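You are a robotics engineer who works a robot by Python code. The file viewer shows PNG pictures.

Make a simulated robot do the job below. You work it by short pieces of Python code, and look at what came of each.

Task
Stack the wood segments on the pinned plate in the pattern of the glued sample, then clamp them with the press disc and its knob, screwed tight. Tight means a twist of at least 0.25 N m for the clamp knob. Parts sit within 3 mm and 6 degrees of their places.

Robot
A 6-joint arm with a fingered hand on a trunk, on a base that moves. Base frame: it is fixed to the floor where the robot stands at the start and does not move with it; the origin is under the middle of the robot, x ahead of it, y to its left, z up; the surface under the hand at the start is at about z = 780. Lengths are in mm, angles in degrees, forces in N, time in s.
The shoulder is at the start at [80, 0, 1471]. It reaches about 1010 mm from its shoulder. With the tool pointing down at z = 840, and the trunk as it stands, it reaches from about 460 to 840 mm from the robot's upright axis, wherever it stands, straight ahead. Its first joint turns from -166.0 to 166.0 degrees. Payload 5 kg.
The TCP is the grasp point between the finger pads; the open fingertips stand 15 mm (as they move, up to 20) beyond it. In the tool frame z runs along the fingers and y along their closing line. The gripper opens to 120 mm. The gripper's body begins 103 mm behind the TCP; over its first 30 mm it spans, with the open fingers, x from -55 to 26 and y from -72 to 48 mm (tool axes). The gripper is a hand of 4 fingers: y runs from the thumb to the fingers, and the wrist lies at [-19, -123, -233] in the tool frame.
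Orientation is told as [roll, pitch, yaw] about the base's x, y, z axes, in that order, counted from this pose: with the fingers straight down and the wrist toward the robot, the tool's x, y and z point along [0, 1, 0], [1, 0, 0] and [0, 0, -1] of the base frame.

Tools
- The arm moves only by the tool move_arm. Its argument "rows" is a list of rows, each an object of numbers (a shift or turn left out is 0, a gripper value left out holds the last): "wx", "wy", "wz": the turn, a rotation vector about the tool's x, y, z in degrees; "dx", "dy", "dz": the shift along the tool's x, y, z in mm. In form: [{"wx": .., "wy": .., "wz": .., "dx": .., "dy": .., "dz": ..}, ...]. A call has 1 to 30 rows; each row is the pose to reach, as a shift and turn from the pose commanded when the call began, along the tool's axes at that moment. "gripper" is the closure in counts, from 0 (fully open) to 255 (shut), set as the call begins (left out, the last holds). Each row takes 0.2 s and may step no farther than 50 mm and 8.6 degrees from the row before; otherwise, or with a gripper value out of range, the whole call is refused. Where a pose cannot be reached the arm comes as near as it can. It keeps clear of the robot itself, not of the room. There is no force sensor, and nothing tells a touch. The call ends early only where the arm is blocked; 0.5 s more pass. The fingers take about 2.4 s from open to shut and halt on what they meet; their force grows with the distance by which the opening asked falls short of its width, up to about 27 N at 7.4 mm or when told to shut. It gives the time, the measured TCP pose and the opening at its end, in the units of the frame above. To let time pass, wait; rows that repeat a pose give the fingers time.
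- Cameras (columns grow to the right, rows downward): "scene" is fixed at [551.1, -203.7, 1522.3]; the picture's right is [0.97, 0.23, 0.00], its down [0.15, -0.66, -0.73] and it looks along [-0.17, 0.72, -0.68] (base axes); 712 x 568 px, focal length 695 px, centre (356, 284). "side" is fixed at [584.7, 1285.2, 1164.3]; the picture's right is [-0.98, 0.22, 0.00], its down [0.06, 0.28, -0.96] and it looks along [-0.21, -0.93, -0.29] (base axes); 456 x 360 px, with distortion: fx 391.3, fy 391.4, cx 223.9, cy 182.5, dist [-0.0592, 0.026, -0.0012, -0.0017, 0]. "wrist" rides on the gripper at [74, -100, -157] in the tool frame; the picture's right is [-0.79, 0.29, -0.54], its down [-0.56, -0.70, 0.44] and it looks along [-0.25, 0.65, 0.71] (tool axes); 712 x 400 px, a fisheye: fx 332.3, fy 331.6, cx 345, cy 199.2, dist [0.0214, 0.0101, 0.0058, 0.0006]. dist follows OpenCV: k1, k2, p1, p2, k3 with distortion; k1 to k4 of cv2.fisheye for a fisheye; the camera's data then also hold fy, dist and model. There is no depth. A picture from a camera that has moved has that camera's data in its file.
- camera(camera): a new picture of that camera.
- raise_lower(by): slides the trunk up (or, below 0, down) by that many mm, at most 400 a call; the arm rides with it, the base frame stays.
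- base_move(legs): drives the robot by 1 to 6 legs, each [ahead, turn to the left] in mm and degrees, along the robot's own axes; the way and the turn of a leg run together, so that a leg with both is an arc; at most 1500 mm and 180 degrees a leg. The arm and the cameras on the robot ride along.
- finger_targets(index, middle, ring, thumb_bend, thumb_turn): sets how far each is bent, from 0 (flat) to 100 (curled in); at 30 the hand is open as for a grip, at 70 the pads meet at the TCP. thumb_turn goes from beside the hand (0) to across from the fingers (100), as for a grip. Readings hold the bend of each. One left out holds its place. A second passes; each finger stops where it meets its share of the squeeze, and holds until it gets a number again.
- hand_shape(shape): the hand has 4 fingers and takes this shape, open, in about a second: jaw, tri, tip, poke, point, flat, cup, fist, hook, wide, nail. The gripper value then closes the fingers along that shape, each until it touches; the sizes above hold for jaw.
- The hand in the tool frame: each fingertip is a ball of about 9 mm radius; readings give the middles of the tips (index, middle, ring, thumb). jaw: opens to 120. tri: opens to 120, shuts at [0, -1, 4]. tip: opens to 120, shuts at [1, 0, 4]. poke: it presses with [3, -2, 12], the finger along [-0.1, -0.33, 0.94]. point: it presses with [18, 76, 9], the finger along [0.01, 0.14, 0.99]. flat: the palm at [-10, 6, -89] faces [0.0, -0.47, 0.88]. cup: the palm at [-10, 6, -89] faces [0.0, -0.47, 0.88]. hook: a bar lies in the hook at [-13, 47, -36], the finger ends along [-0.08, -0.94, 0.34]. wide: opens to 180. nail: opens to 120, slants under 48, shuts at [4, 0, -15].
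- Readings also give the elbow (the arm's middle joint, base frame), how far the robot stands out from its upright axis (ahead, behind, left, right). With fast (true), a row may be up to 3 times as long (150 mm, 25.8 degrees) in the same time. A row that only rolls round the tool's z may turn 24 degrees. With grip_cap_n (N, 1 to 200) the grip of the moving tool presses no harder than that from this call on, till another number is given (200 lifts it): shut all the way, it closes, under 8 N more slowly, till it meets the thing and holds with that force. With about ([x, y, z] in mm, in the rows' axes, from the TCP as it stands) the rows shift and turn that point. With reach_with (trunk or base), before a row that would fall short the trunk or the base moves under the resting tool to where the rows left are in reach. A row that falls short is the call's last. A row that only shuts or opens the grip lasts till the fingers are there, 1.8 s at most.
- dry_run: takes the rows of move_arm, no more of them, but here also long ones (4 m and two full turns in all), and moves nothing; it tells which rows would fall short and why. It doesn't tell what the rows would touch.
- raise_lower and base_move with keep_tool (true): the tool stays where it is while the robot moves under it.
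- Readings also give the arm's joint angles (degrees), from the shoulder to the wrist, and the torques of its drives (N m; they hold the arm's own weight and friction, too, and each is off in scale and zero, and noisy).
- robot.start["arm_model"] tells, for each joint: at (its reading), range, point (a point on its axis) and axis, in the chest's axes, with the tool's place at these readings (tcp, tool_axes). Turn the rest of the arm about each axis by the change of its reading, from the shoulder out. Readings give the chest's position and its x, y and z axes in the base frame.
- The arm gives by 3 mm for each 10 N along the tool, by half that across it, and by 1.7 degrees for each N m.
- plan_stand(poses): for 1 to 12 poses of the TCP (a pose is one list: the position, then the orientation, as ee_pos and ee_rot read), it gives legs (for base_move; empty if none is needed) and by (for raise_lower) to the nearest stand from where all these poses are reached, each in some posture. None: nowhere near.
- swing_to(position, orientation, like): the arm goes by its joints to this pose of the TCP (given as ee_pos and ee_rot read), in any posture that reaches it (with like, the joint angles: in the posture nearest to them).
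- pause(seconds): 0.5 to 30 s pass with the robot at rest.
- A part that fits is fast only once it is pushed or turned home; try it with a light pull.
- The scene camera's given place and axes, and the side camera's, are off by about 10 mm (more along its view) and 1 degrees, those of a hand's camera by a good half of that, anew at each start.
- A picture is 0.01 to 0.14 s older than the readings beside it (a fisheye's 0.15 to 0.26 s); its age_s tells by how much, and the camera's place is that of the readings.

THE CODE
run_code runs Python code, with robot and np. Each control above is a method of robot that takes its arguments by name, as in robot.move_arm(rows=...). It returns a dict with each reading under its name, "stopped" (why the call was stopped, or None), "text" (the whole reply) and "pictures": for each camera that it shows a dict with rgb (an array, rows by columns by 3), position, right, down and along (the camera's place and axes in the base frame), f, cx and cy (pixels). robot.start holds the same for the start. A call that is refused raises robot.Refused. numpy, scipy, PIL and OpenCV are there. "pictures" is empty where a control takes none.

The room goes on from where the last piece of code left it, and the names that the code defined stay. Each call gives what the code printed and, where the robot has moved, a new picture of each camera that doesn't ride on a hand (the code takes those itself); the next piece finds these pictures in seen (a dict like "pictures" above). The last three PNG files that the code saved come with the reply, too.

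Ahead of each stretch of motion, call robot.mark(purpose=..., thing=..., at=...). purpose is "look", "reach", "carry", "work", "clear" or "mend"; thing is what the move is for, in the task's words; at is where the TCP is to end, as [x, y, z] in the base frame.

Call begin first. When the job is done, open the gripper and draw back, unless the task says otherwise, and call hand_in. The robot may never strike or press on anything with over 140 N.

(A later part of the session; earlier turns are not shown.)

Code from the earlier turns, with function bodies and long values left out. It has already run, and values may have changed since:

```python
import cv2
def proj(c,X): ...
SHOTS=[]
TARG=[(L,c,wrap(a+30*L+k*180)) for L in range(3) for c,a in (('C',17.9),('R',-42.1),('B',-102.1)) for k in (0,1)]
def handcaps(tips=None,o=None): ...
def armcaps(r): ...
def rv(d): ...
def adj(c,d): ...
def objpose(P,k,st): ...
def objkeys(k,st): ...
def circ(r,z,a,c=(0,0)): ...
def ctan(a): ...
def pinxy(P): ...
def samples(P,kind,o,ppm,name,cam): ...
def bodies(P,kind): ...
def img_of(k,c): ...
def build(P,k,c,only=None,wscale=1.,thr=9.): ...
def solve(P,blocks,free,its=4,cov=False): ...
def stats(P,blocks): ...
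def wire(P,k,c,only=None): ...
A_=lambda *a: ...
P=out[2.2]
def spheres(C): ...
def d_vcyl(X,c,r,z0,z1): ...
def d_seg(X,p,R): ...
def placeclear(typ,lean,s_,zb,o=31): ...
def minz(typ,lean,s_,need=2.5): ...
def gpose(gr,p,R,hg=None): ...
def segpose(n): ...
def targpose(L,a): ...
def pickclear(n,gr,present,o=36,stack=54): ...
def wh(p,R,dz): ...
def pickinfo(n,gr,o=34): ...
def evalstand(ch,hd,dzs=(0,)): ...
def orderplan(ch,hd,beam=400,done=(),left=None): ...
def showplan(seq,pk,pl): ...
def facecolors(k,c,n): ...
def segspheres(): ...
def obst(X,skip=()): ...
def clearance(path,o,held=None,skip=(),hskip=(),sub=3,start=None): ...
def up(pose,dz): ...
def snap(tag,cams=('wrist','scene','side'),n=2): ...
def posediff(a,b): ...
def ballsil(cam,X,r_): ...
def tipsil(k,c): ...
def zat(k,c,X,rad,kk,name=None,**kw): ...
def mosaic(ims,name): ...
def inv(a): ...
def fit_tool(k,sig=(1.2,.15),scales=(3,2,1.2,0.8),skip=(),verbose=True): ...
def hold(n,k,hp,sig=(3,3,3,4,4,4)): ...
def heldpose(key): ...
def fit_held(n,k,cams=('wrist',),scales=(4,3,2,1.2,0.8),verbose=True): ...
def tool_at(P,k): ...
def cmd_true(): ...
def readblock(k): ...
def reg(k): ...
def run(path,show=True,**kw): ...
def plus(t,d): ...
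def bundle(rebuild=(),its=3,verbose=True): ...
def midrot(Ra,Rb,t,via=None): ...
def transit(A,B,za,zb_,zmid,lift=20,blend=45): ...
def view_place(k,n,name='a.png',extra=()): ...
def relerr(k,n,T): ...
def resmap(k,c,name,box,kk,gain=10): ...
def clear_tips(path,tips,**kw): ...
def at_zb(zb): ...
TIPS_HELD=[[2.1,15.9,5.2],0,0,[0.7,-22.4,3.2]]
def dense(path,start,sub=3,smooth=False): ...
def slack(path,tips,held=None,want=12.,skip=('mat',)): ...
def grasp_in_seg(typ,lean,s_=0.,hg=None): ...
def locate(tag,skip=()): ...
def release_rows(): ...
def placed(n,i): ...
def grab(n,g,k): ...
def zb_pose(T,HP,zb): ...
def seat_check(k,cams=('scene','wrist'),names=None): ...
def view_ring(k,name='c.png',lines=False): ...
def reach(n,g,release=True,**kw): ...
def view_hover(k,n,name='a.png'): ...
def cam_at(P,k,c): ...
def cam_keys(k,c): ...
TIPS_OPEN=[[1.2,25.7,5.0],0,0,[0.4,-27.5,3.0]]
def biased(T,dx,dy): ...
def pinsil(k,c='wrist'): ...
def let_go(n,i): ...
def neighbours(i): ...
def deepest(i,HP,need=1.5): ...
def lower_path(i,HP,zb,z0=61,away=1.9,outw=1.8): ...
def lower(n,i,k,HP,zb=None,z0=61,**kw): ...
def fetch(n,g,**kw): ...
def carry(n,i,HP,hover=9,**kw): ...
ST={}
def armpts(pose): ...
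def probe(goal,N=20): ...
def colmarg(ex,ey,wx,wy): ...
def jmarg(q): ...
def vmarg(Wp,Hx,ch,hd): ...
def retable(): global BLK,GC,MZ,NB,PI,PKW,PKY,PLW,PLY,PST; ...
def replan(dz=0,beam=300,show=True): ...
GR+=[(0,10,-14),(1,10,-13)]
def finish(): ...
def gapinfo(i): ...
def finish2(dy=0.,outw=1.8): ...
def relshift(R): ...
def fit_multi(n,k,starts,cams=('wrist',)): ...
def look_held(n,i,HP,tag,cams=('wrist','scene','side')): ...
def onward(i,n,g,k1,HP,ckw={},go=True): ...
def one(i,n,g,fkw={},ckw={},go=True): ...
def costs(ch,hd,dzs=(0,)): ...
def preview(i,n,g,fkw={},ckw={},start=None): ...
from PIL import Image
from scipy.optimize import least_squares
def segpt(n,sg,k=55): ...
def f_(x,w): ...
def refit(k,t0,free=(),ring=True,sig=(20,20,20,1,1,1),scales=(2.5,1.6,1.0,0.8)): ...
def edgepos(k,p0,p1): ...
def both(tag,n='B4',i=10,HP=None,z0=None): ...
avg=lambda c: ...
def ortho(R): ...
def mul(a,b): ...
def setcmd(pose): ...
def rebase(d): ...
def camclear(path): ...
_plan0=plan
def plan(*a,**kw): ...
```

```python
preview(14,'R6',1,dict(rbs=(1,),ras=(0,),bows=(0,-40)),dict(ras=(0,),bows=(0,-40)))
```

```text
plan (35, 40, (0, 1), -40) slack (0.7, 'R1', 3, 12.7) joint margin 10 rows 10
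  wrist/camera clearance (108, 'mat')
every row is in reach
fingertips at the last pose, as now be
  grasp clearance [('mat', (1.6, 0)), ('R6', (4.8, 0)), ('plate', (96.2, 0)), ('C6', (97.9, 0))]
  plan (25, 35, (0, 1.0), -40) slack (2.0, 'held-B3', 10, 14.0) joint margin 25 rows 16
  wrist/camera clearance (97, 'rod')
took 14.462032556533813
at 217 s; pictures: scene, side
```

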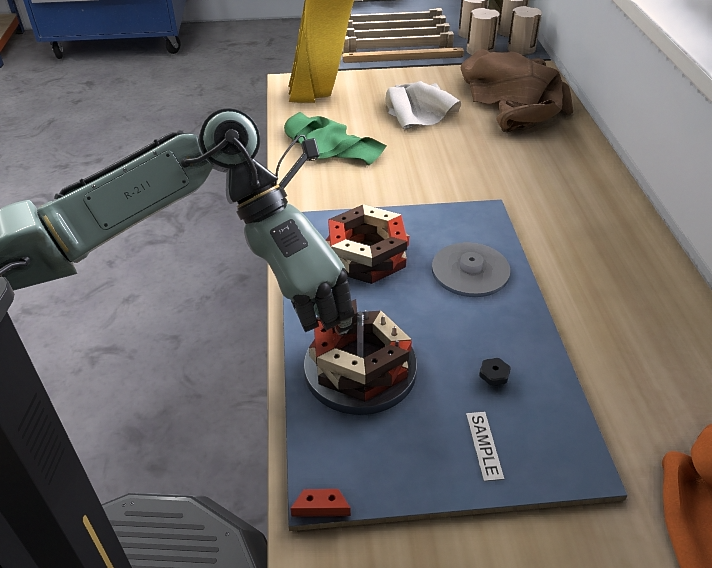

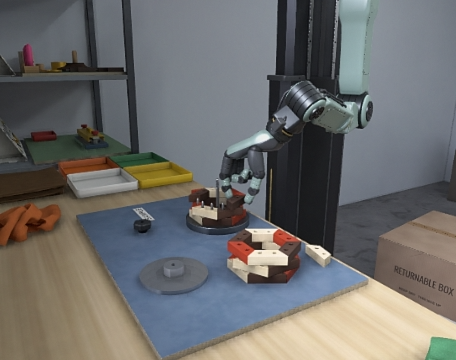

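```python
one(14,'R6',1,fkw=dict(rbs=(1,),ras=(0,),bows=(-40,)),ckw=dict(ras=(0,),bows=(-40,-70)))
```

```text
plan (35, 40, (0, 1), -40) slack (0.7, 'R1', 3, 12.7) joint margin 10 rows 10
  wrist/camera clearance (108, 'mat')
  grasp clearance [('mat', (1.6, 0)), ('R6', (4.8, 0)), ('plate', (96.2, 0)), ('C6', (97.9, 0))]
t 219.2 at [397.7 190.5 808.7] read err [ 0.18  1.02 -0.79] [-0.12  0.31 -0.16] open 34.9 tips [1.0, 25.3, 5.5] [0.2, -27.2, 3.7] rows 11
t 220.7 at [397.7 190.5 808.7] read err [ 0.18  1.02 -0.69] [-0.22  0.29 -0.16] open 22.7 tips [1.4, 19.1, 3.4] [-0.5, -17.5, 3.6] rows 1
  grip R6 k 77 tool-cmd [-0.07 -0.47  0.67] [-0.14  0.17 -0.1 ] sd [0.53 0.52 0.66] fit (43, 0.23)
held [ 1.69  0.2  -0.26 -0.18 -0.21  1.32] sd [0.31 0.16 0.45 0.35 0.38 0.35] {(77, 'wrist'): (158, 0.24)}
  plan (25, 35, (0, 1.0), -40) slack (2.0, 'held-B3', 10, 14.0) joint margin 25 rows 16
  wrist/camera clearance (98, 'rod')
t 224.4 at [460.3 410.6 886.3] read err [ 0.13 -0.19  0.26] [-0.01  0.02  0.17] open 22.6 tips [1.4, 19.1, 3.4] [-0.5, -17.5, 3.6] rows 16
  over pins R6 k 78 tool-cmd [0.92 0.6  0.55] [ 0.   -0.06  0.02] sd [0.17 0.13 0.2 ] fit (907, 0.2)
held [ 0.16 -0.15 -0.19 -0.93  0.75 -0.42] sd [0.21 0.09 0.31 0.42 0.55 0.29] {(78, 'wrist'): (166, 0.22), (78, 'scene'): (1, 1.01), (78, 'side'): (15, 0.54)}
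  segment vs its place [ 2.38 -0.22 25.06] [-0.95  0.69 -0.4 ]
  lower [57. 53. 49. 45. 39. 36.] seat 36 neighbours [-1] [('B3', (2.2, 0)), ('R3', (3.1, 0)), ('rod', (3.4, 0))]
t 226.4 at [459.8 410.5 861.6] read err [-0.56 -1.78 -0.82] [-0.25  0.27  0.07] open 22.7 tips [1.4, 19.1, 3.4] [-0.5, -17.5, 3.6] rows 6
  down R6 k 79 tool-cmd [-0.47 -0.32  1.08] [-0.18  0.21  0.08] sd [0.16 0.13 0.19] fit (894, 0.19)
held [ 0.33  0.33 -0.15  0.63  0.06 -0.27] sd [0.43 0.13 0.56 0.55 0.66 0.39] {(79, 'wrist'): (158, 0.22)}
  segment vs its place [ 0.59 -0.06  0.9 ] [ 0.52  0.32 -0.19]
  lag -0.8 slip [ 0.3  0.3 -0.1] ok True
t 228.3 at [459.8 410.5 864.6] read err [-2.26 -0.18 -0.42] [-0.38  0.34  0.06] open 35.5 tips [0.7, 25.4, 4.6] [0.6, -27.8, 2.4] rows 3
  released R6 k 80 tool-cmd [-1.37  0.37 -0.32] [-0.23  0.21  0.07] sd [0.16 0.13 0.19] fit (918, 0.19)
  seated? (89, 123, array([ 0.34, -0.2 , -1.28, -0.49,  0.52, -0.5 ])) next [(54, np.float64(1.0)), (48, np.float64(18.3)), (47, np.float64(17.1)), (29, np.float64(9.5))]
at 228 s; pictures: scene, side, a.png, b.png, c.png
```

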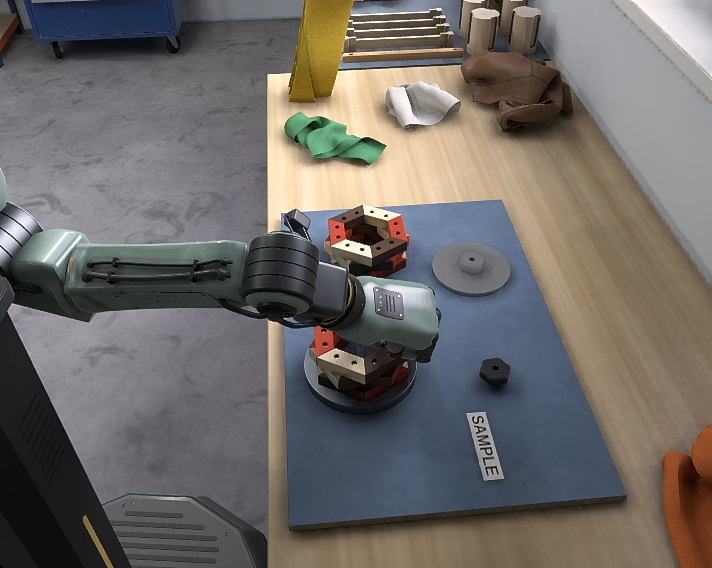

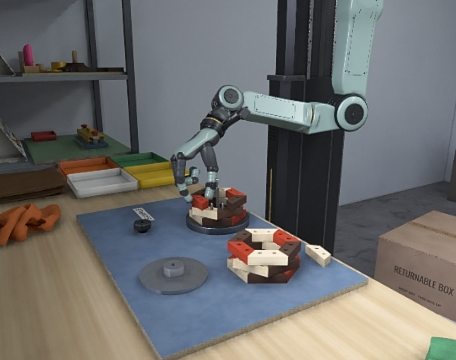

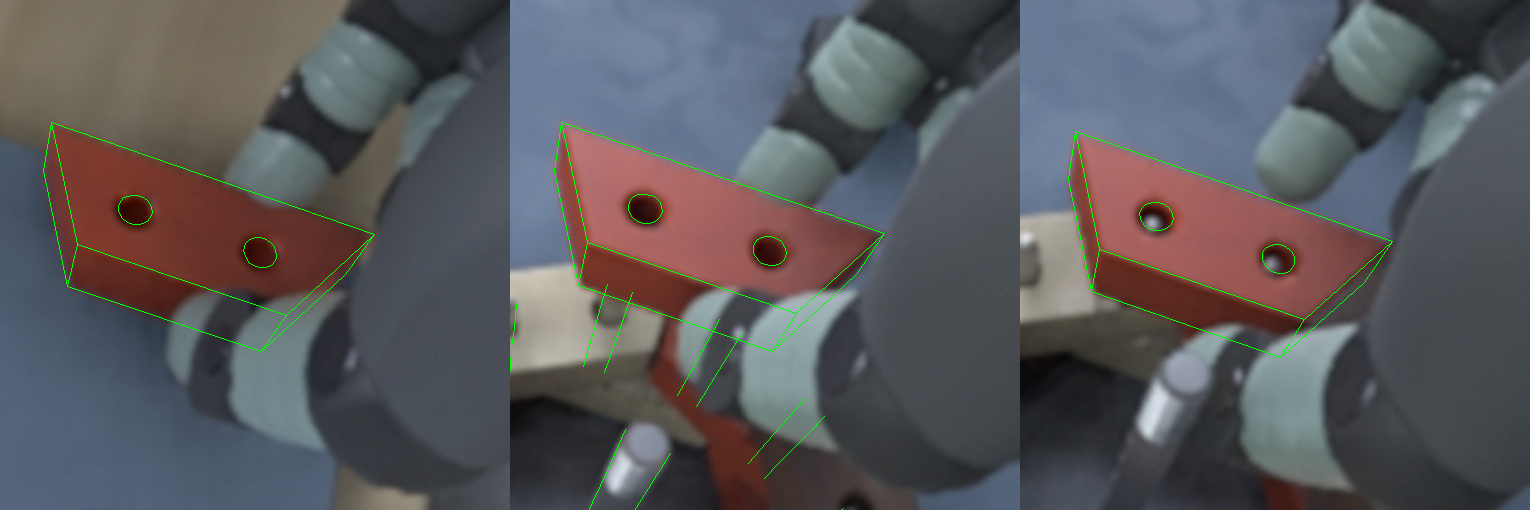

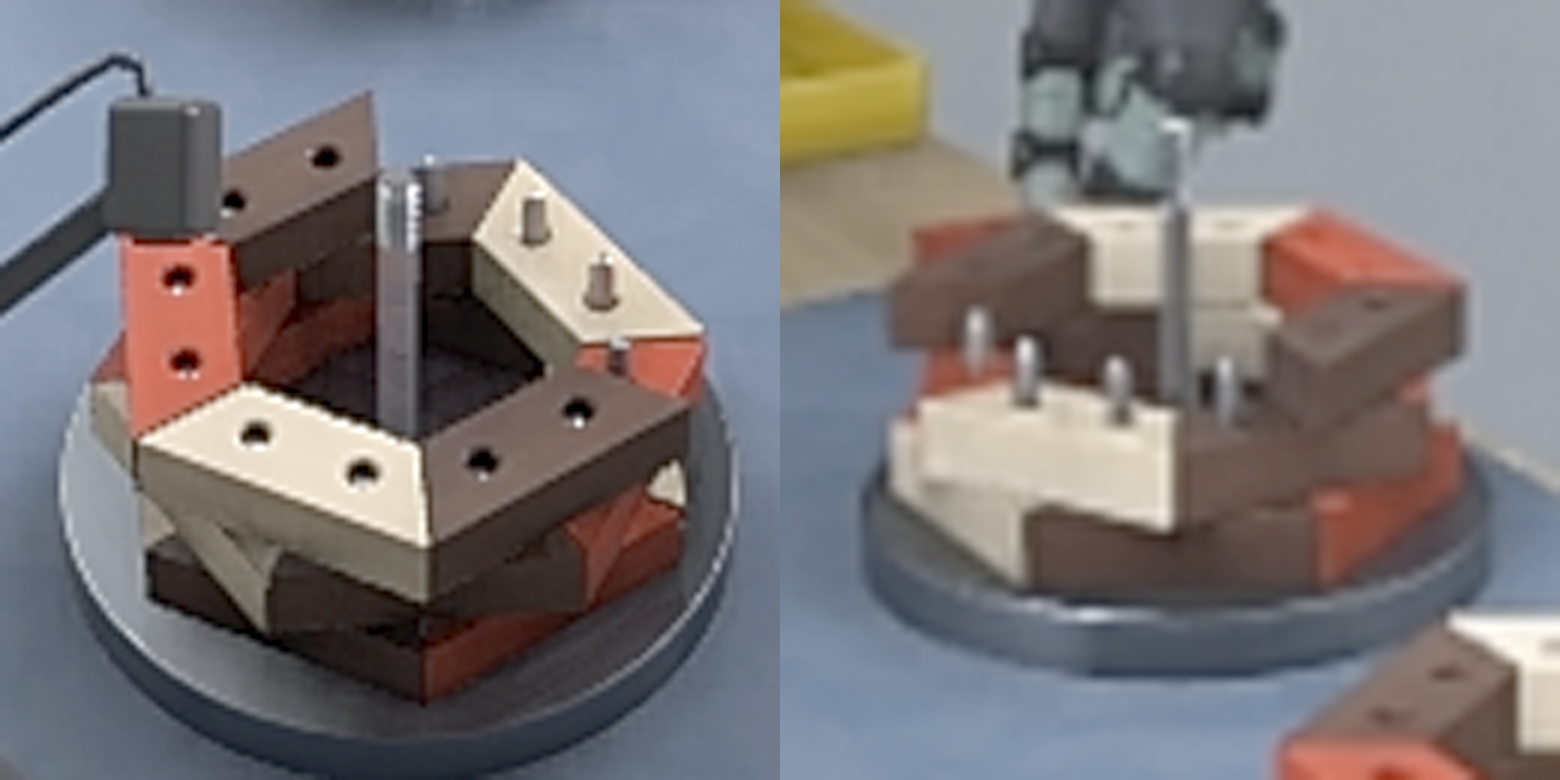

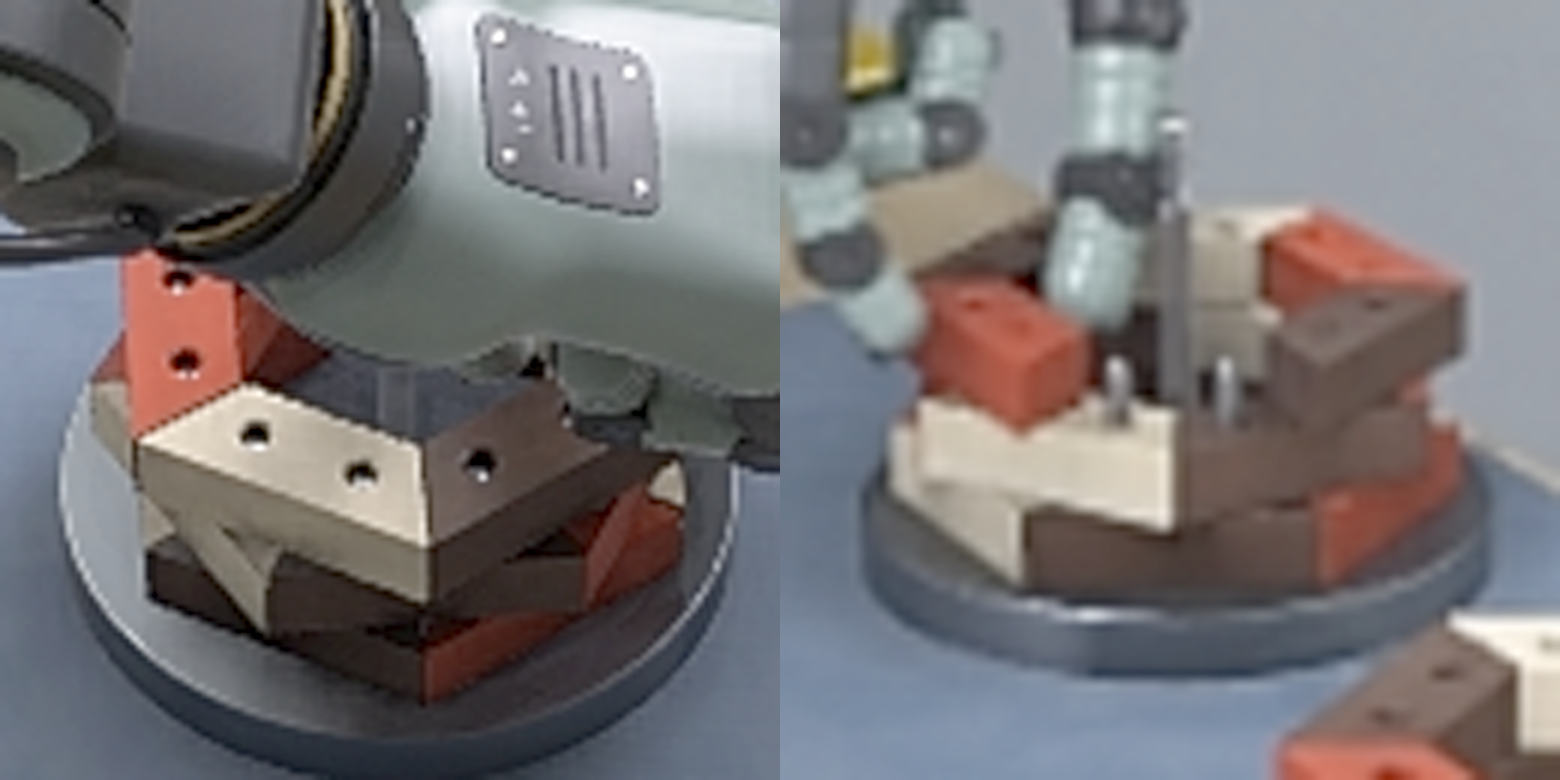

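```python
for g in (10,6):
    try: preview(12,'C2',g,dict(rbs=(1,),ras=(0,),bows=(0,)),dict(ras=(0,),bows=(0,)))
    except AssertionError as e: print(g,e)
```

```text
plan (80, 55, (0, 1), 0) slack (0.7, 'rod', 1, 3.6) joint margin 8 rows 13
  wrist/camera clearance (93, 'rod')
every row is in reach
fingertips at the last pose, as now be
  grasp clearance [('mat', (1.6, 0)), ('C2', (4.8, 0)), ('Rs1_168', (5.0, 0)), ('Cs1_-132', (5.1, 0))]
  plan (65, 10, (0, 1.0), 0) slack (0.2, 'rod', 12, 7.7) joint margin 9 rows 14
  wrist/camera clearance (89, 'rod')
took 15.3817777633667
  plan (80, 55, (0, 1), 0) slack (0.6, 'rod', 1, 3.6) joint margin 19 rows 13
  wrist/camera clearance (94, 'rod')
every row is in reach
fingertips at the last pose, as now be
  grasp clearance [('mat', (1.4, 0)), ('C2', (4.8, 0)), ('Rs2_-162', (5.2, 0)), ('Bs2_138', (5.8, 0))]
  plan (45, 20, (0, 1.0), 0) slack (0.1, 'Rs2_-162', 4, 12.1) joint margin 15 rows 13
  wrist/camera clearance (93, 'rod')
took 12.853365421295166
at 228 s; pictures: scene, side
```

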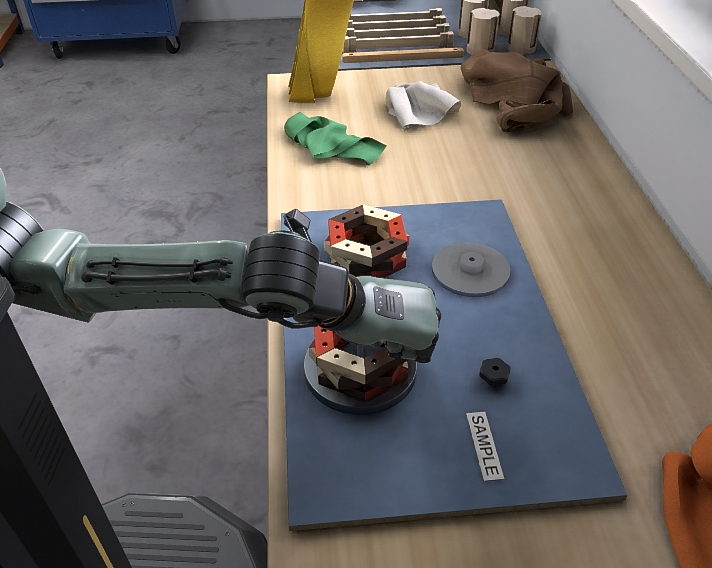

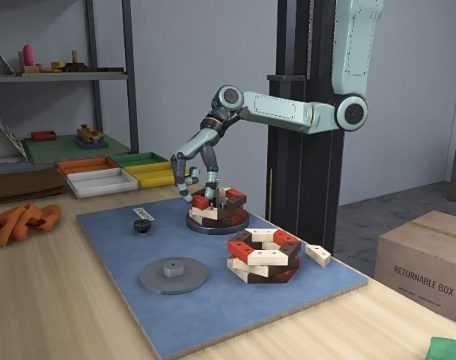

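```python
T=targpose(2,TARG[12][2])
for g in (0,6,10):
    G=gpose(GR[g],*T); HP=mul(inv(G),T); E=zb_pose(T,HP,36)
    print(g,clear_tips([E],TIPS_HELD,start=E,skip=['mat'],sub=1)[:3],clear_tips([E],TIPS_OPEN,start=E,skip=['mat'],sub=1)[:3])
```

```text
0 [('C5', (2.1, 0)), ('rod', (4.6, 0)), ('R6', (4.7, 0))] [('rod', (3.3, 0)), ('C5', (5.5, 0)), ('R6', (6.9, 0))]
6 [('B6', (1.0, 0)), ('B5', (3.8, 0)), ('pins', (4.9, 0))] [('rod', (4.1, 0)), ('B6', (4.6, 0)), ('B5', (6.2, 0))]
10 [('C5', (2.0, 0)), ('R6', (2.1, 0)), ('rod', (4.2, 0))] [('rod', (3.8, 0)), ('R6', (4.5, 0)), ('C5', (5.8, 0))]
at 228 s; pictures: none, as the robot has not moved
```

```python
preview(12,'C2',0,dict(rbs=(1,),ras=(0,),bows=(0,)),dict(ras=(0,),bows=(0,)))
one(12,'C2',0,fkw=dict(rbs=(1,),ras=(0,),bows=(0,)),ckw=dict(ras=(0,),bows=(0,)),go=False)
seat_check(ST['k'],names=['R6','B5']); gapinfo(12); print(deepest(12,ST['HP']))
```

```text
plan (80, 55, (0, 1), 0) slack (0.7, 'rod', 1, 3.6) joint margin 6 rows 13
  wrist/camera clearance (93, 'rod')
every row is in reach
fingertips at the last pose, as now be
  grasp clearance [('mat', (1.6, 0)), ('C2', (4.8, 0)), ('Rs1_168', (5.1, 0)), ('Cs1_-132', (5.2, 0))]
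  plan (65, 10, (0, 1.0), 0) slack (-0.0, 'rod', 12, 6.0) joint margin 7 rows 14
  wrist/camera clearance (84, 'rod')
took 17.122087717056274
  plan (80, 55, (0, 1), 0) slack (0.7, 'rod', 1, 3.6) joint margin 6 rows 13
  wrist/camera clearance (93, 'rod')
  grasp clearance [('mat', (1.6, 0)), ('C2', (4.8, 0)), ('Rs1_168', (5.1, 0)), ('Cs1_-132', (5.2, 0))]
t 231.5 at [253.8 629.6 808.9] read err [ 1.25 -0.09 -0.65] [-0.05  0.2  -0.  ] open 35.8 tips [0.7, 25.4, 4.6] [0.6, -27.8, 2.4] rows 14
t 233.0 at [253.8 629.6 808.9] read err [ 1.25  0.01 -0.25] [-0.05  0.2  -0.  ] open 21.8 tips [2.2, 18.0, 3.5] [0.0, -18.9, 2.6] rows 1
  grip C2 k 81 tool-cmd [0.49 0.74 0.62] [-0.02  0.3   0.08] sd [0.16 0.09 0.16] fit (888, 0.21)
held [ 0.47  0.41  0.07 -0.26 -0.39  2.06] sd [0.3  0.12 0.43 0.34 0.33 0.27] {(81, 'wrist'): (151, 0.19)}
  plan (65, 10, (0, 1.0), 0) slack (0.1, 'held-B5', 10, 12.1) joint margin 7 rows 13
  wrist/camera clearance (85, 'rod')
t 236.1 at [434.3 452.7 886.1] read err [1.49 0.71 0.02] [ 0.05 -0.19 -0.11] open 20.5 tips [1.6, 18.4, 5.1] [1.3, -19.0, 3.2] rows 13
  over pins C2 k 82 tool-cmd [0.13 0.78 0.23] [ 0.01 -0.24 -0.14] sd [0.14 0.19 0.22] fit (822, 0.19)
held [-0.2  -0.24  0.29 -0.13  0.73 -1.22] sd [0.23 0.12 0.27 0.48 0.55 0.35] {(82, 'wrist'): (141, 0.15), (82, 'scene'): (22, 0.23), (82, 'side'): (25, 0.27)}
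  segment vs its place [ 0.89 -1.43 25.18] [-0.35  0.66 -1.36]
  seat R6 [-0.19 -0.02 -0.98 -0.12  0.58  0.48] sd z 0.4 {(82, 'scene'): (43, 0.16), (82, 'wrist'): (47, 0.25)}
  seat B5 [ 0.09 -0.08 -0.12 -0.34 -0.17 -1.75] sd z 0.3 {(82, 'scene'): (63, 0.1), (82, 'wrist'): (124, 0.32)}
  gap to B5 side 1.0 [-0.48  0.38]
  gap to R6 side -1.0 [0.08 0.32]
(36.0, [('C5', (2.7, 0)), ('R6', (2.8, 0)), ('rod', (3.1, 0))])
at 237 s; pictures: scene, side, a.png, b.png, c.png
```

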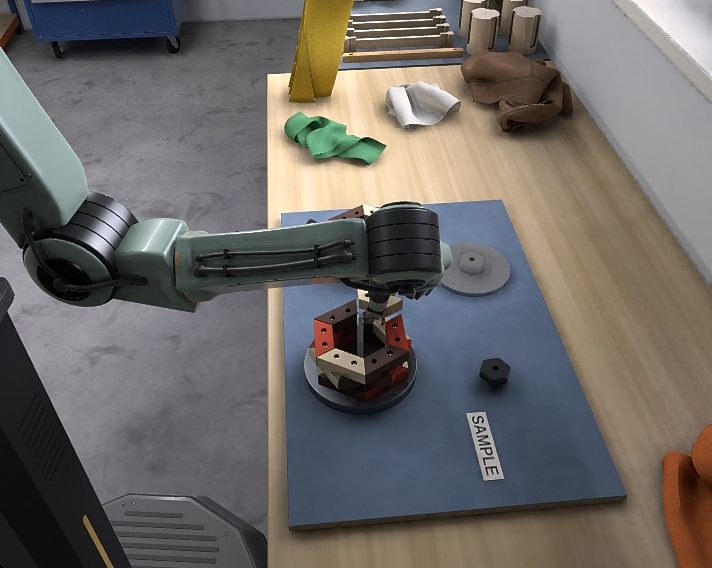

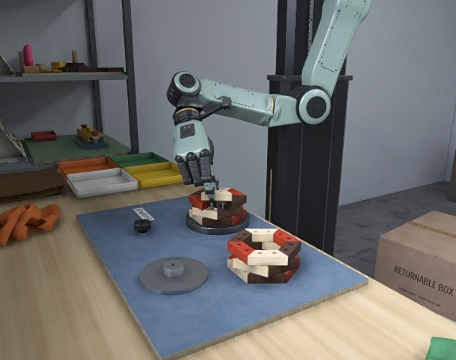

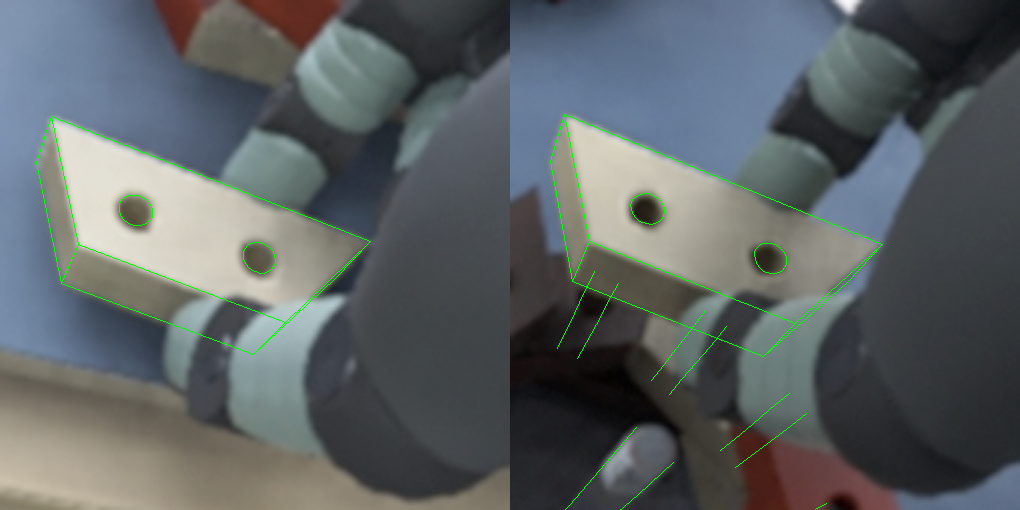

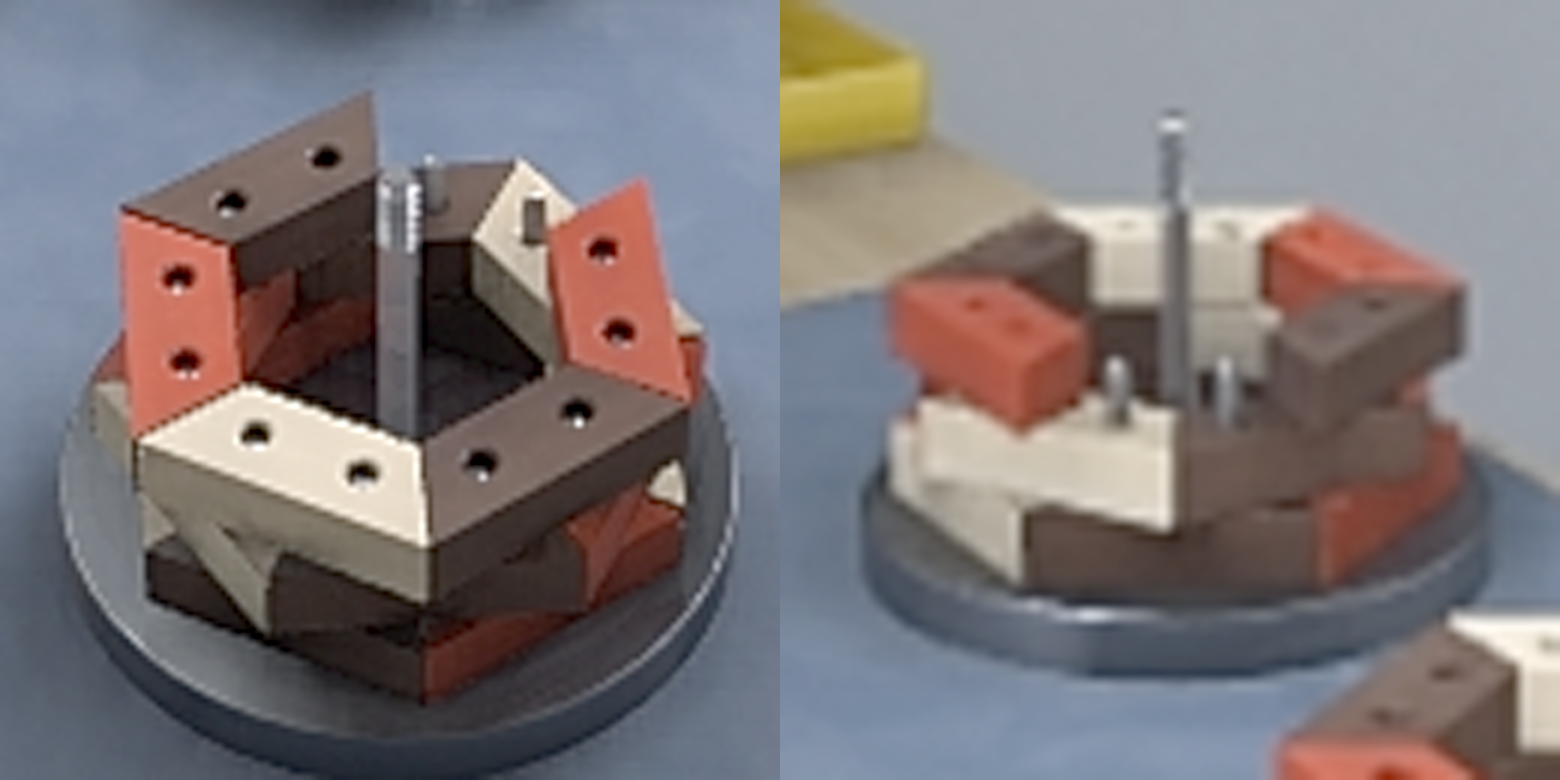

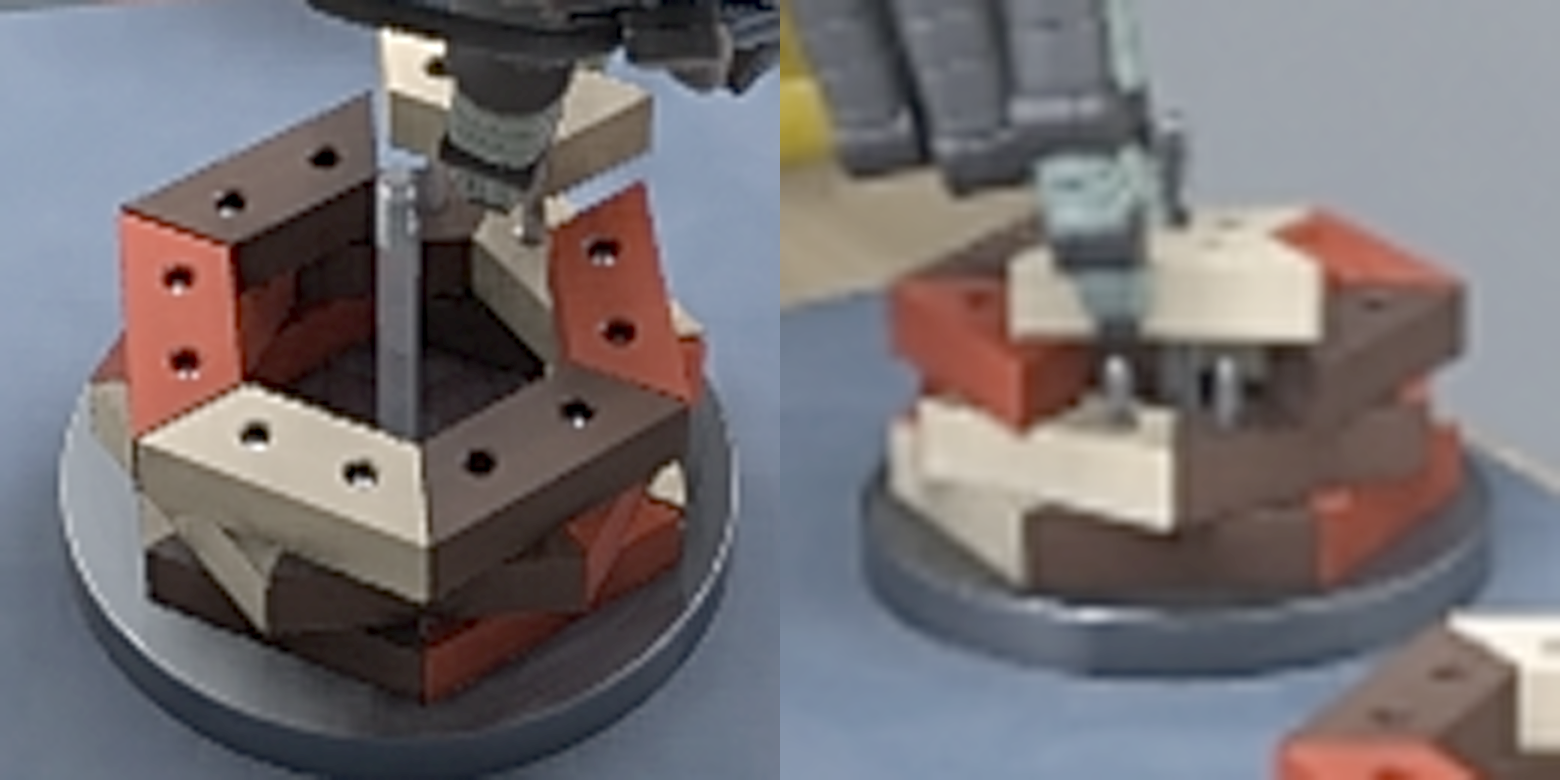

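```python
finish2(dy=-0.15,outw=2.6)
```

```text
lower [57. 53. 49. 45. 39. 36.] [('C5', (2.7, 0)), ('R6', (2.8, 0)), ('rod', (3.1, 0))]
t 237.6 at [433.4 454.2 874.1] read err [ 0.75  0.12 -0.28] [-0.11  0.41 -0.02] open 20.5 tips [1.6, 18.4, 5.1] [1.3, -19.0, 3.2] rows 3
  down C2 k 83 tool-cmd [-0.79  0.49  0.77] [ 0.02  0.35 -0.02] sd [0.13 0.19 0.21] fit (847, 0.2)
held [ 0.01  0.15 -0.    0.82  0.01  0.39] sd [0.51 0.2  0.66 0.75 0.66 0.53] {(83, 'wrist'): (121, 0.11)}
  segment vs its place [ 1.54  0.97 13.85] [1.17 0.07 0.37]
  lag -0.3 slip [ 0.   0.1 -0. ] tilt 0.8 ok True
t 238.5 at [433.2 453.4 861.1] read err [-0.27 -0.75  0.02] [-0.11  0.41 -0.02] open 20.6 tips [2.1, 17.9, 4.2] [1.3, -19.0, 3.2] rows 3
  down C2 k 84 tool-cmd [-0.57  0.26  1.55] [-0.02  0.33 -0.03] sd [0.11 0.18 0.21] fit (807, 0.21)
held [-0.12  0.14 -0.05  0.51  0.18  0.5 ] sd [0.58 0.4  0.74 1.35 0.71 0.94] {(84, 'wrist'): (112, 0.09)}
  segment vs its place [0.4  0.68 1.57] [0.83 0.28 0.47]
  lag 0.0 slip [-0.1  0.1 -0. ] tilt 0.5 ok True
t 240.4 at [433.2 453.4 864.1] read err [-0.27  0.15 -0.68] [-0.04  0.29  0.08] open 34.4 tips [0.1, 26.1, 5.0] [-0.3, -25.8, 2.9] rows 3
  released C2 k 85 tool-cmd [-0.8  -0.04 -0.25] [-0.02  0.27 -0.06] sd [0.1  0.17 0.2 ] fit (823, 0.2)
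  seated? (95, 117, array([-0.24,  0.22,  0.87, -0.36,  0.29, -0.35])) next [(94, np.float64(0.0)), (48, np.float64(18.6)), (11, np.float64(9.1)), (7, np.float64(15.2))]
at 240 s; pictures: scene, side, a.png, c.png
```

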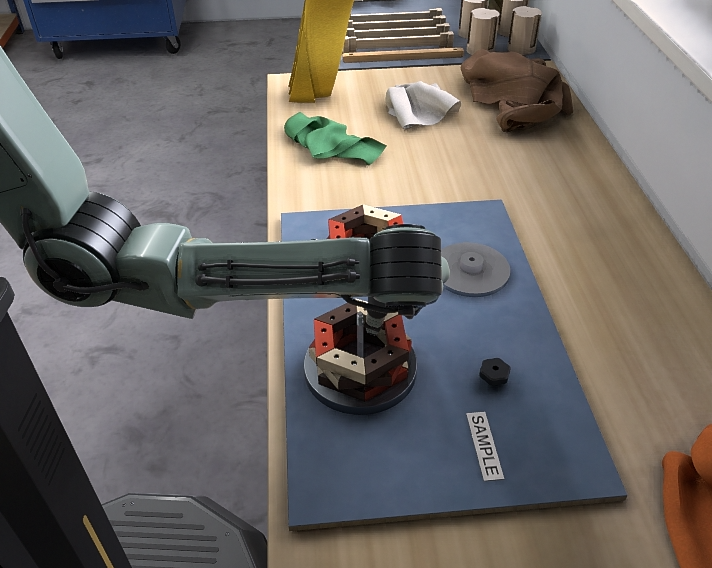

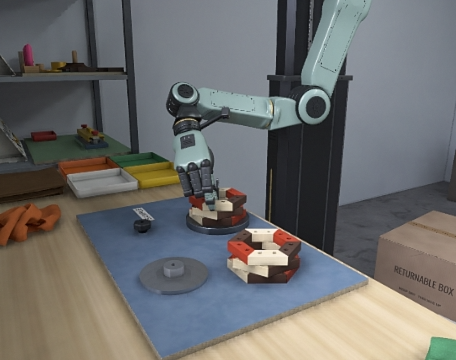

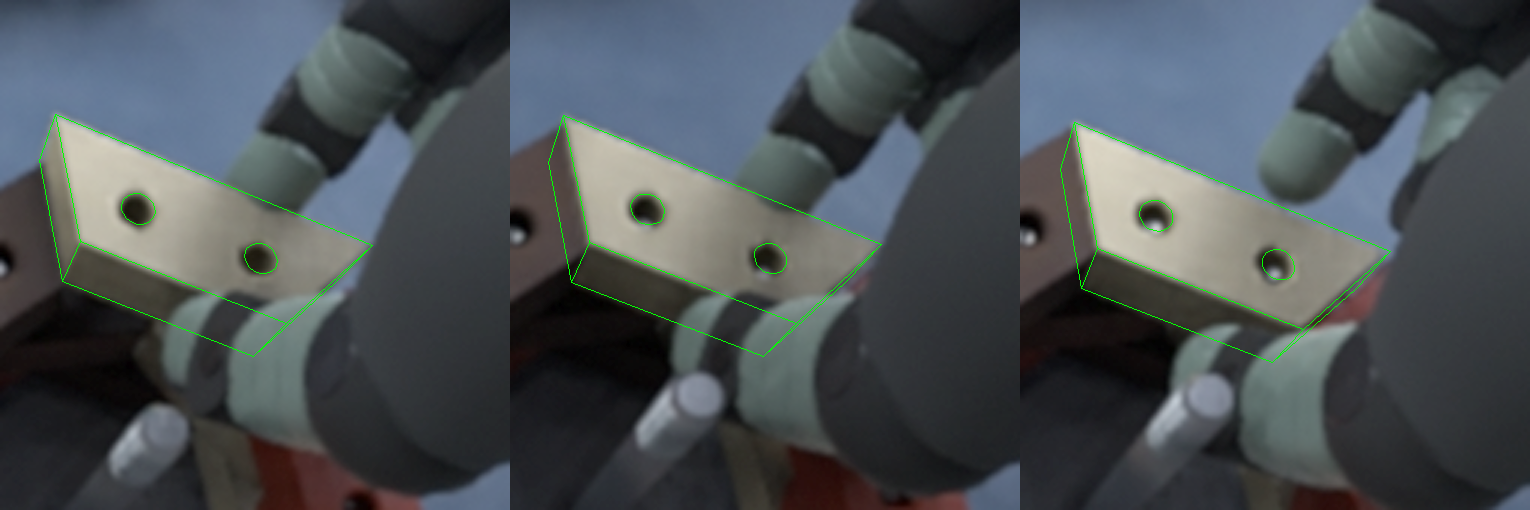

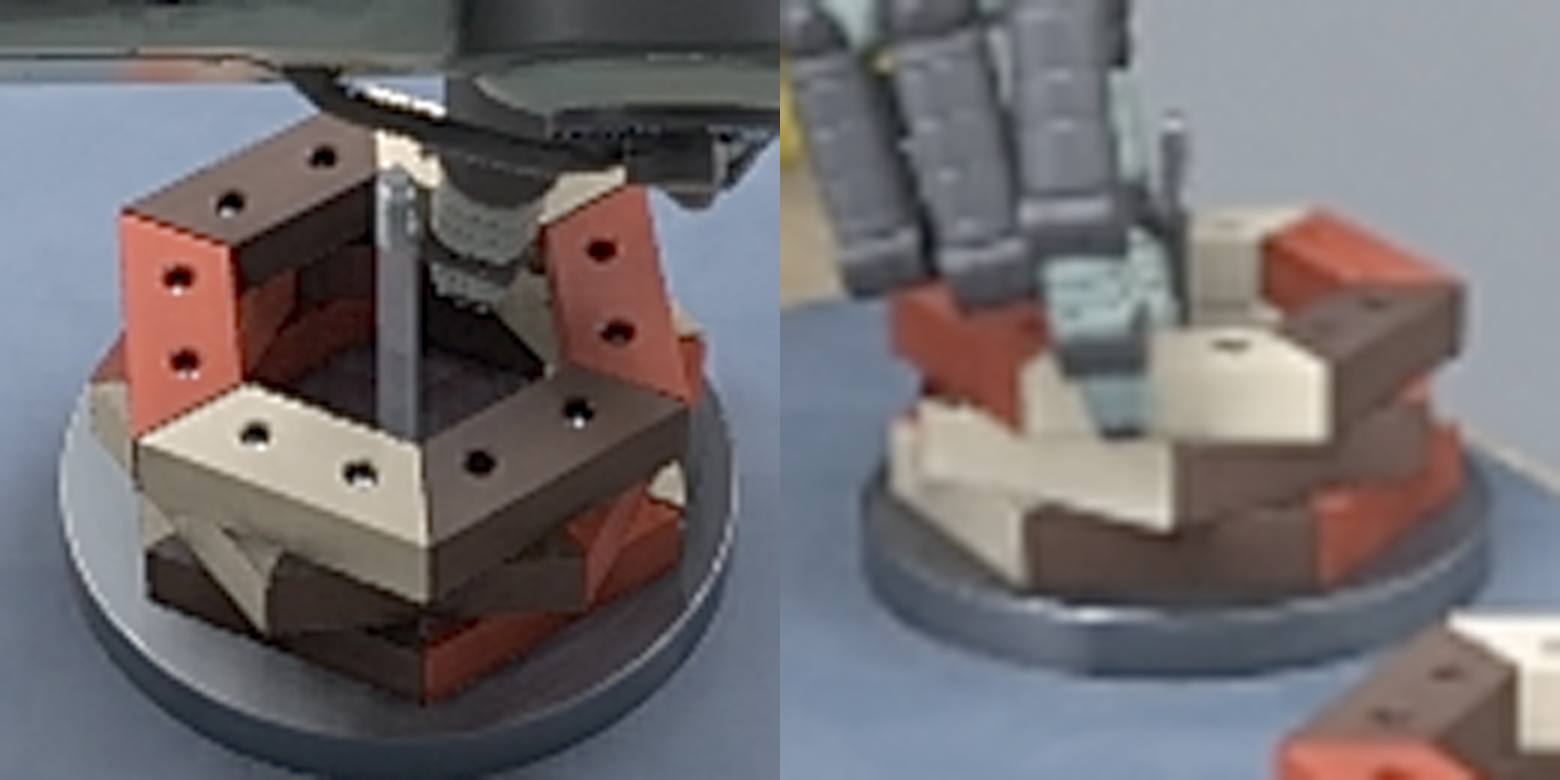

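```python
print(P['D'],P['Dg'],P['K'])
def bestviews(X,n=8,kmin=0):
    o=[]
    for k,S in enumerate(SHOTS):
        if 'wrist' not in S or k<kmin: continue
        cam=cam_at(P,k,'wrist'); u=proj(cam,X); d=np.linalg.norm(X-cam['p'])
        if 35<u[0]<430 and 30<u[1]<370 and not (u[0]>300 and 150<u[1]<360): o.append((round(d),k,u.round(0),round(np.degrees(np.arcsin((cam['p'][2]-X[2])/d)))))
    return sorted(o,key=lambda x:x[0])[:n]
XD=A_(*P['D'][:2],P['zm'][0]+15); XK=A_(*P['K'][:2],P['zm'][0]+15)
bd=bestviews(XD,8); bk=bestviews(XK,12); print(bd); print(bk)
ims=[zat(k,'wrist',XK,32,6,gamma=0.55,grid=0) for _,k,_,_ in bk]
Image.fromarray(np.vstack([np.hstack([np.array(x) for x in ims[j:j+4]]) for j in (0,4,8)])).save('a.png')
ims=[zat(k,'wrist',XD,65,3,gamma=1.0,grid=0) for _,k,_,_ in bd]
print([np.array(x).shape for x in ims])
Image.fromarray(np.vstack([np.hstack([np.array(x)[:390,:390] for x in ims[j:j+4]]) for j in (0,4)])).save('b.png')
```

```text
[540.72 647.31   0.  ] [62.37  8.08 18.11 23.94  4.14] [592.9 427.    0. ]
[(174, 29, array([115., 344.]), 70), (179, 61, array([114., 250.]), 63), (350, 27, array([188.,  66.]), 31), (350, 28, array([189.,  65.]), 31), (358, 7, array([ 36., 186.]), 44), (370, 10, array([170.,  53.]), 26), (378, 44, array([323.,  97.]), 32), (379, 45, array([321.,  99.]), 32)]
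[(199, 73, array([113., 191.]), 54), (248, 71, array([200.,  93.]), 46), (248, 72, array([200.,  96.]), 46), (252, 54, array([ 58., 185.]), 41), (267, 70, array([187., 109.]), 49), (273, 29, array([375., 146.]), 37), (275, 32, array([186., 121.]), 42), (275, 33, array([186., 123.]), 42), (280, 53, array([312., 119.]), 34), (281, 52, array([310., 119.]), 34), (282, 59, array([ 97., 201.]), 46), (283, 31, array([186., 134.]), 44)]
[(363, 390, 3), (390, 390, 3), (390, 390, 3), (387, 390, 3), (390, 300, 3), (354, 390, 3), (390, 390, 3), (390, 390, 3)]
Traceback (most recent call last):
  File "code135", line 15, in <module>
    Image.fromarray(np.vstack([np.hstack([np.array(x)[:390,:390] for x in ims[j:j+4]]) for j in (0,4)])).save('b.png')
                               ~~~~~~~~~^^^^^^^^^^^^^^^^^^^^^^^^^^^^^^^^^^^^^^^^^^^^^^
ValueError: all the input array dimensions except for the concatenation axis must match exactly, but along dimension 0, the array at index 0 has size 363 and the array at index 1 has size 390
at 240 s; pictures: a.png
```

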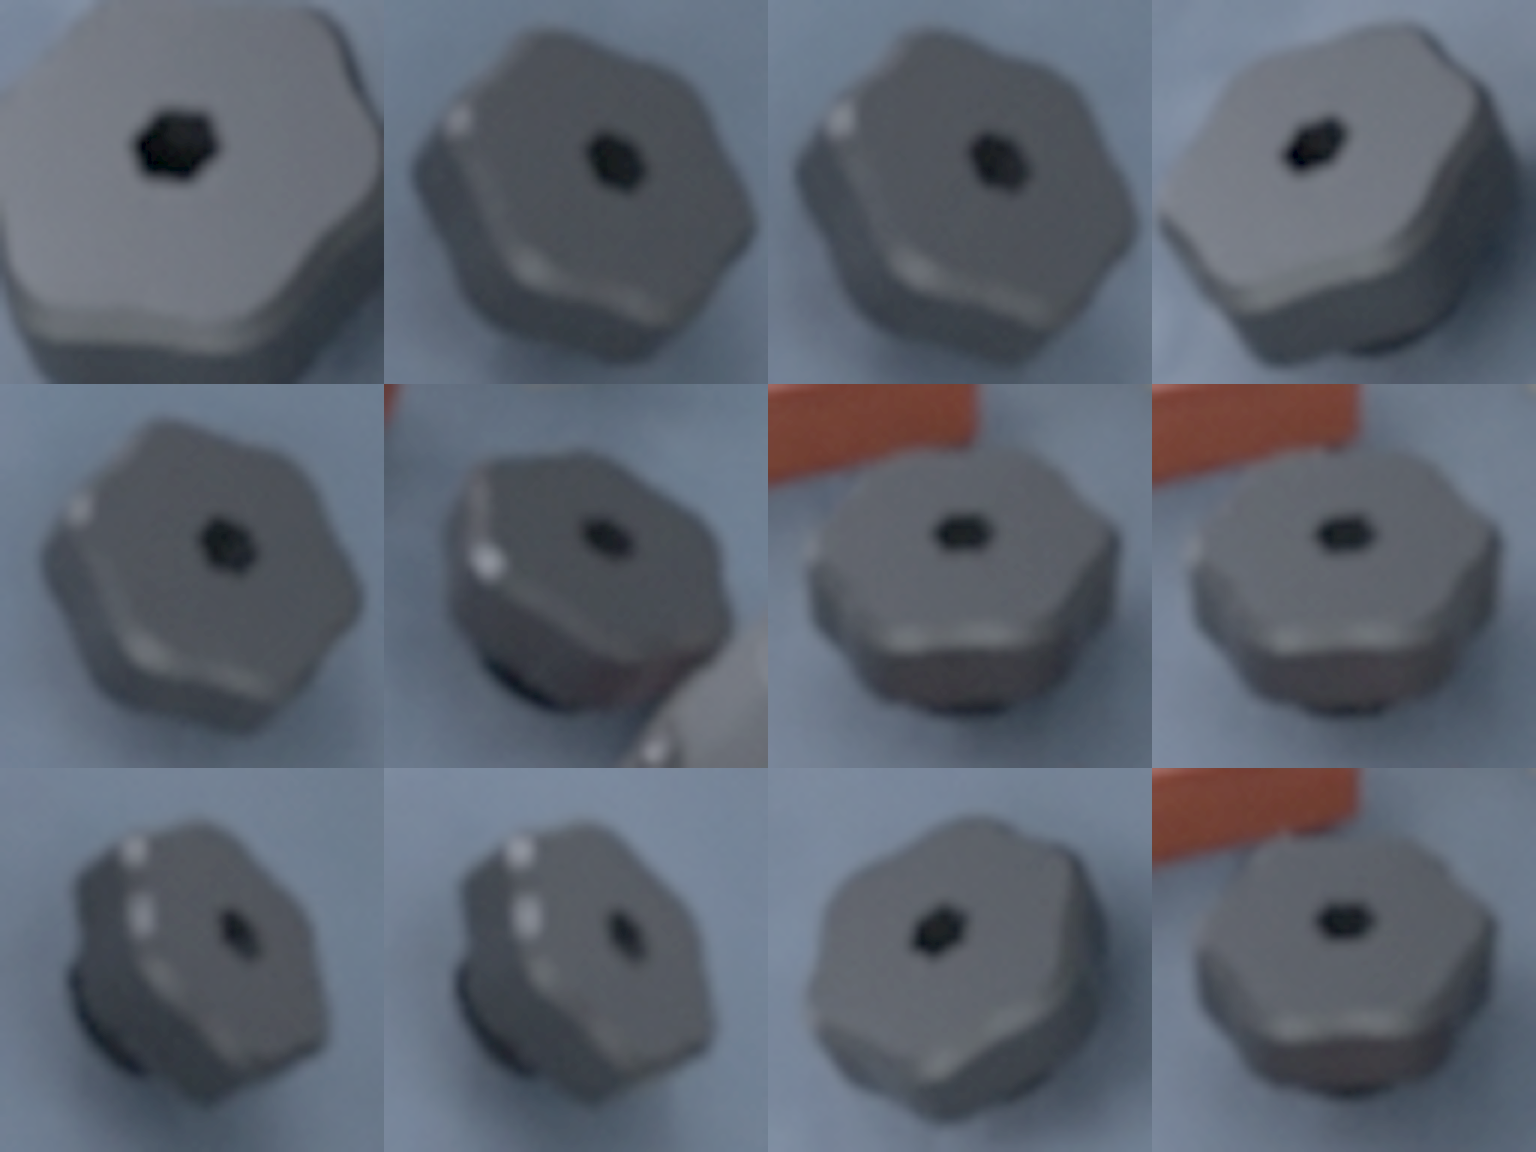

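```python
def pad(x,n):
    x=np.array(x)[:n,:n]; o=np.zeros((n,n,3),np.uint8); o[:x.shape[0],:x.shape[1]]=x; return o
Image.fromarray(np.vstack([np.hstack([pad(x,390) for x in ims[j:j+4]]) for j in (0,4)])).save('b.png')
def darkblob(k,c,X,rad):
    cam=cam_at(P,k,c); u=proj(cam,X); im=SHOTS[k][c]['f32'].mean(2)
    for it in range(3):
        x0,y0=int(round(u[0])),int(round(u[1])); r=int(np.ceil(rad))+1; w=im[y0-r:y0+r+1,x0-r:x0+r+1]; yy,xx=np.mgrid[y0-r:y0+r+1,x0-r:x0+r+1]
        m=np.hypot(xx-u[0],yy-u[1])<=rad; bg=np.percentile(w[m],75); lo=w[m].min(); wt=np.clip((bg-w)/(bg-lo+1e-6)-0.3,0,0.5)*m
        u=A_((wt*xx).sum(),(wt*yy).sum())/wt.sum()
    return u
ks=[73,71,54,70,29,32,53,59,31]; X0=A_(*P['K'][:2],P['zm'][0]+25)
U=[darkblob(k,'wrist',X0,2400/np.linalg.norm(X0-cam_at(P,k,'wrist')['p'])+1) for k in ks]
s=least_squares(lambda X:np.concatenate([proj(cam_at(P,k,'wrist'),X)-u for k,u in zip(ks,U)]),X0); print(s.x,s.x[2]-P['zm'][0],s.fun.round(1))
KT=s.x.copy()
def rectify(k,c,C,half=30,ppm=8,gamma=0.55):
    g=np.arange(-half*ppm,half*ppm)/ppm; xx,yy=np.meshgrid(g,-g); X=np.stack([C[0]+xx,C[1]+yy,0*xx+C[2]],-1).reshape(-1,3)
    uv=proj(cam_at(P,k,c),X).reshape(len(g),len(g),2).astype(np.float32); im=cv2.remap(SHOTS[k][c]['f32'].astype(np.float32),uv[...,0],uv[...,1],cv2.INTER_CUBIC)
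    return np.ascontiguousarray((255*(im.clip(0,255)/255.)**gamma).astype(np.uint8))
out=[]
for k in (73,71,54,32,59,53):
    im=rectify(k,'wrist',KT)
    for r in (4,15,20,25): cv2.circle(im,(240,240),r*8,(0,255,0),1)
    out.append(im)
Image.fromarray(np.vstack([np.hstack(out[:3]),np.hstack(out[3:])])).save('a.png')
```

```text
[592.55 427.56 817.43] 23.777354224032706 [-0.1  0.2 -0.3 -0.6 -0.1  0.  -0.4 -0.1  0.2  0.2  0.2  0.   0.2  0.4  0.  -0.2  0.2 -0.1]
at 240 s; pictures: b.png, a.png
```

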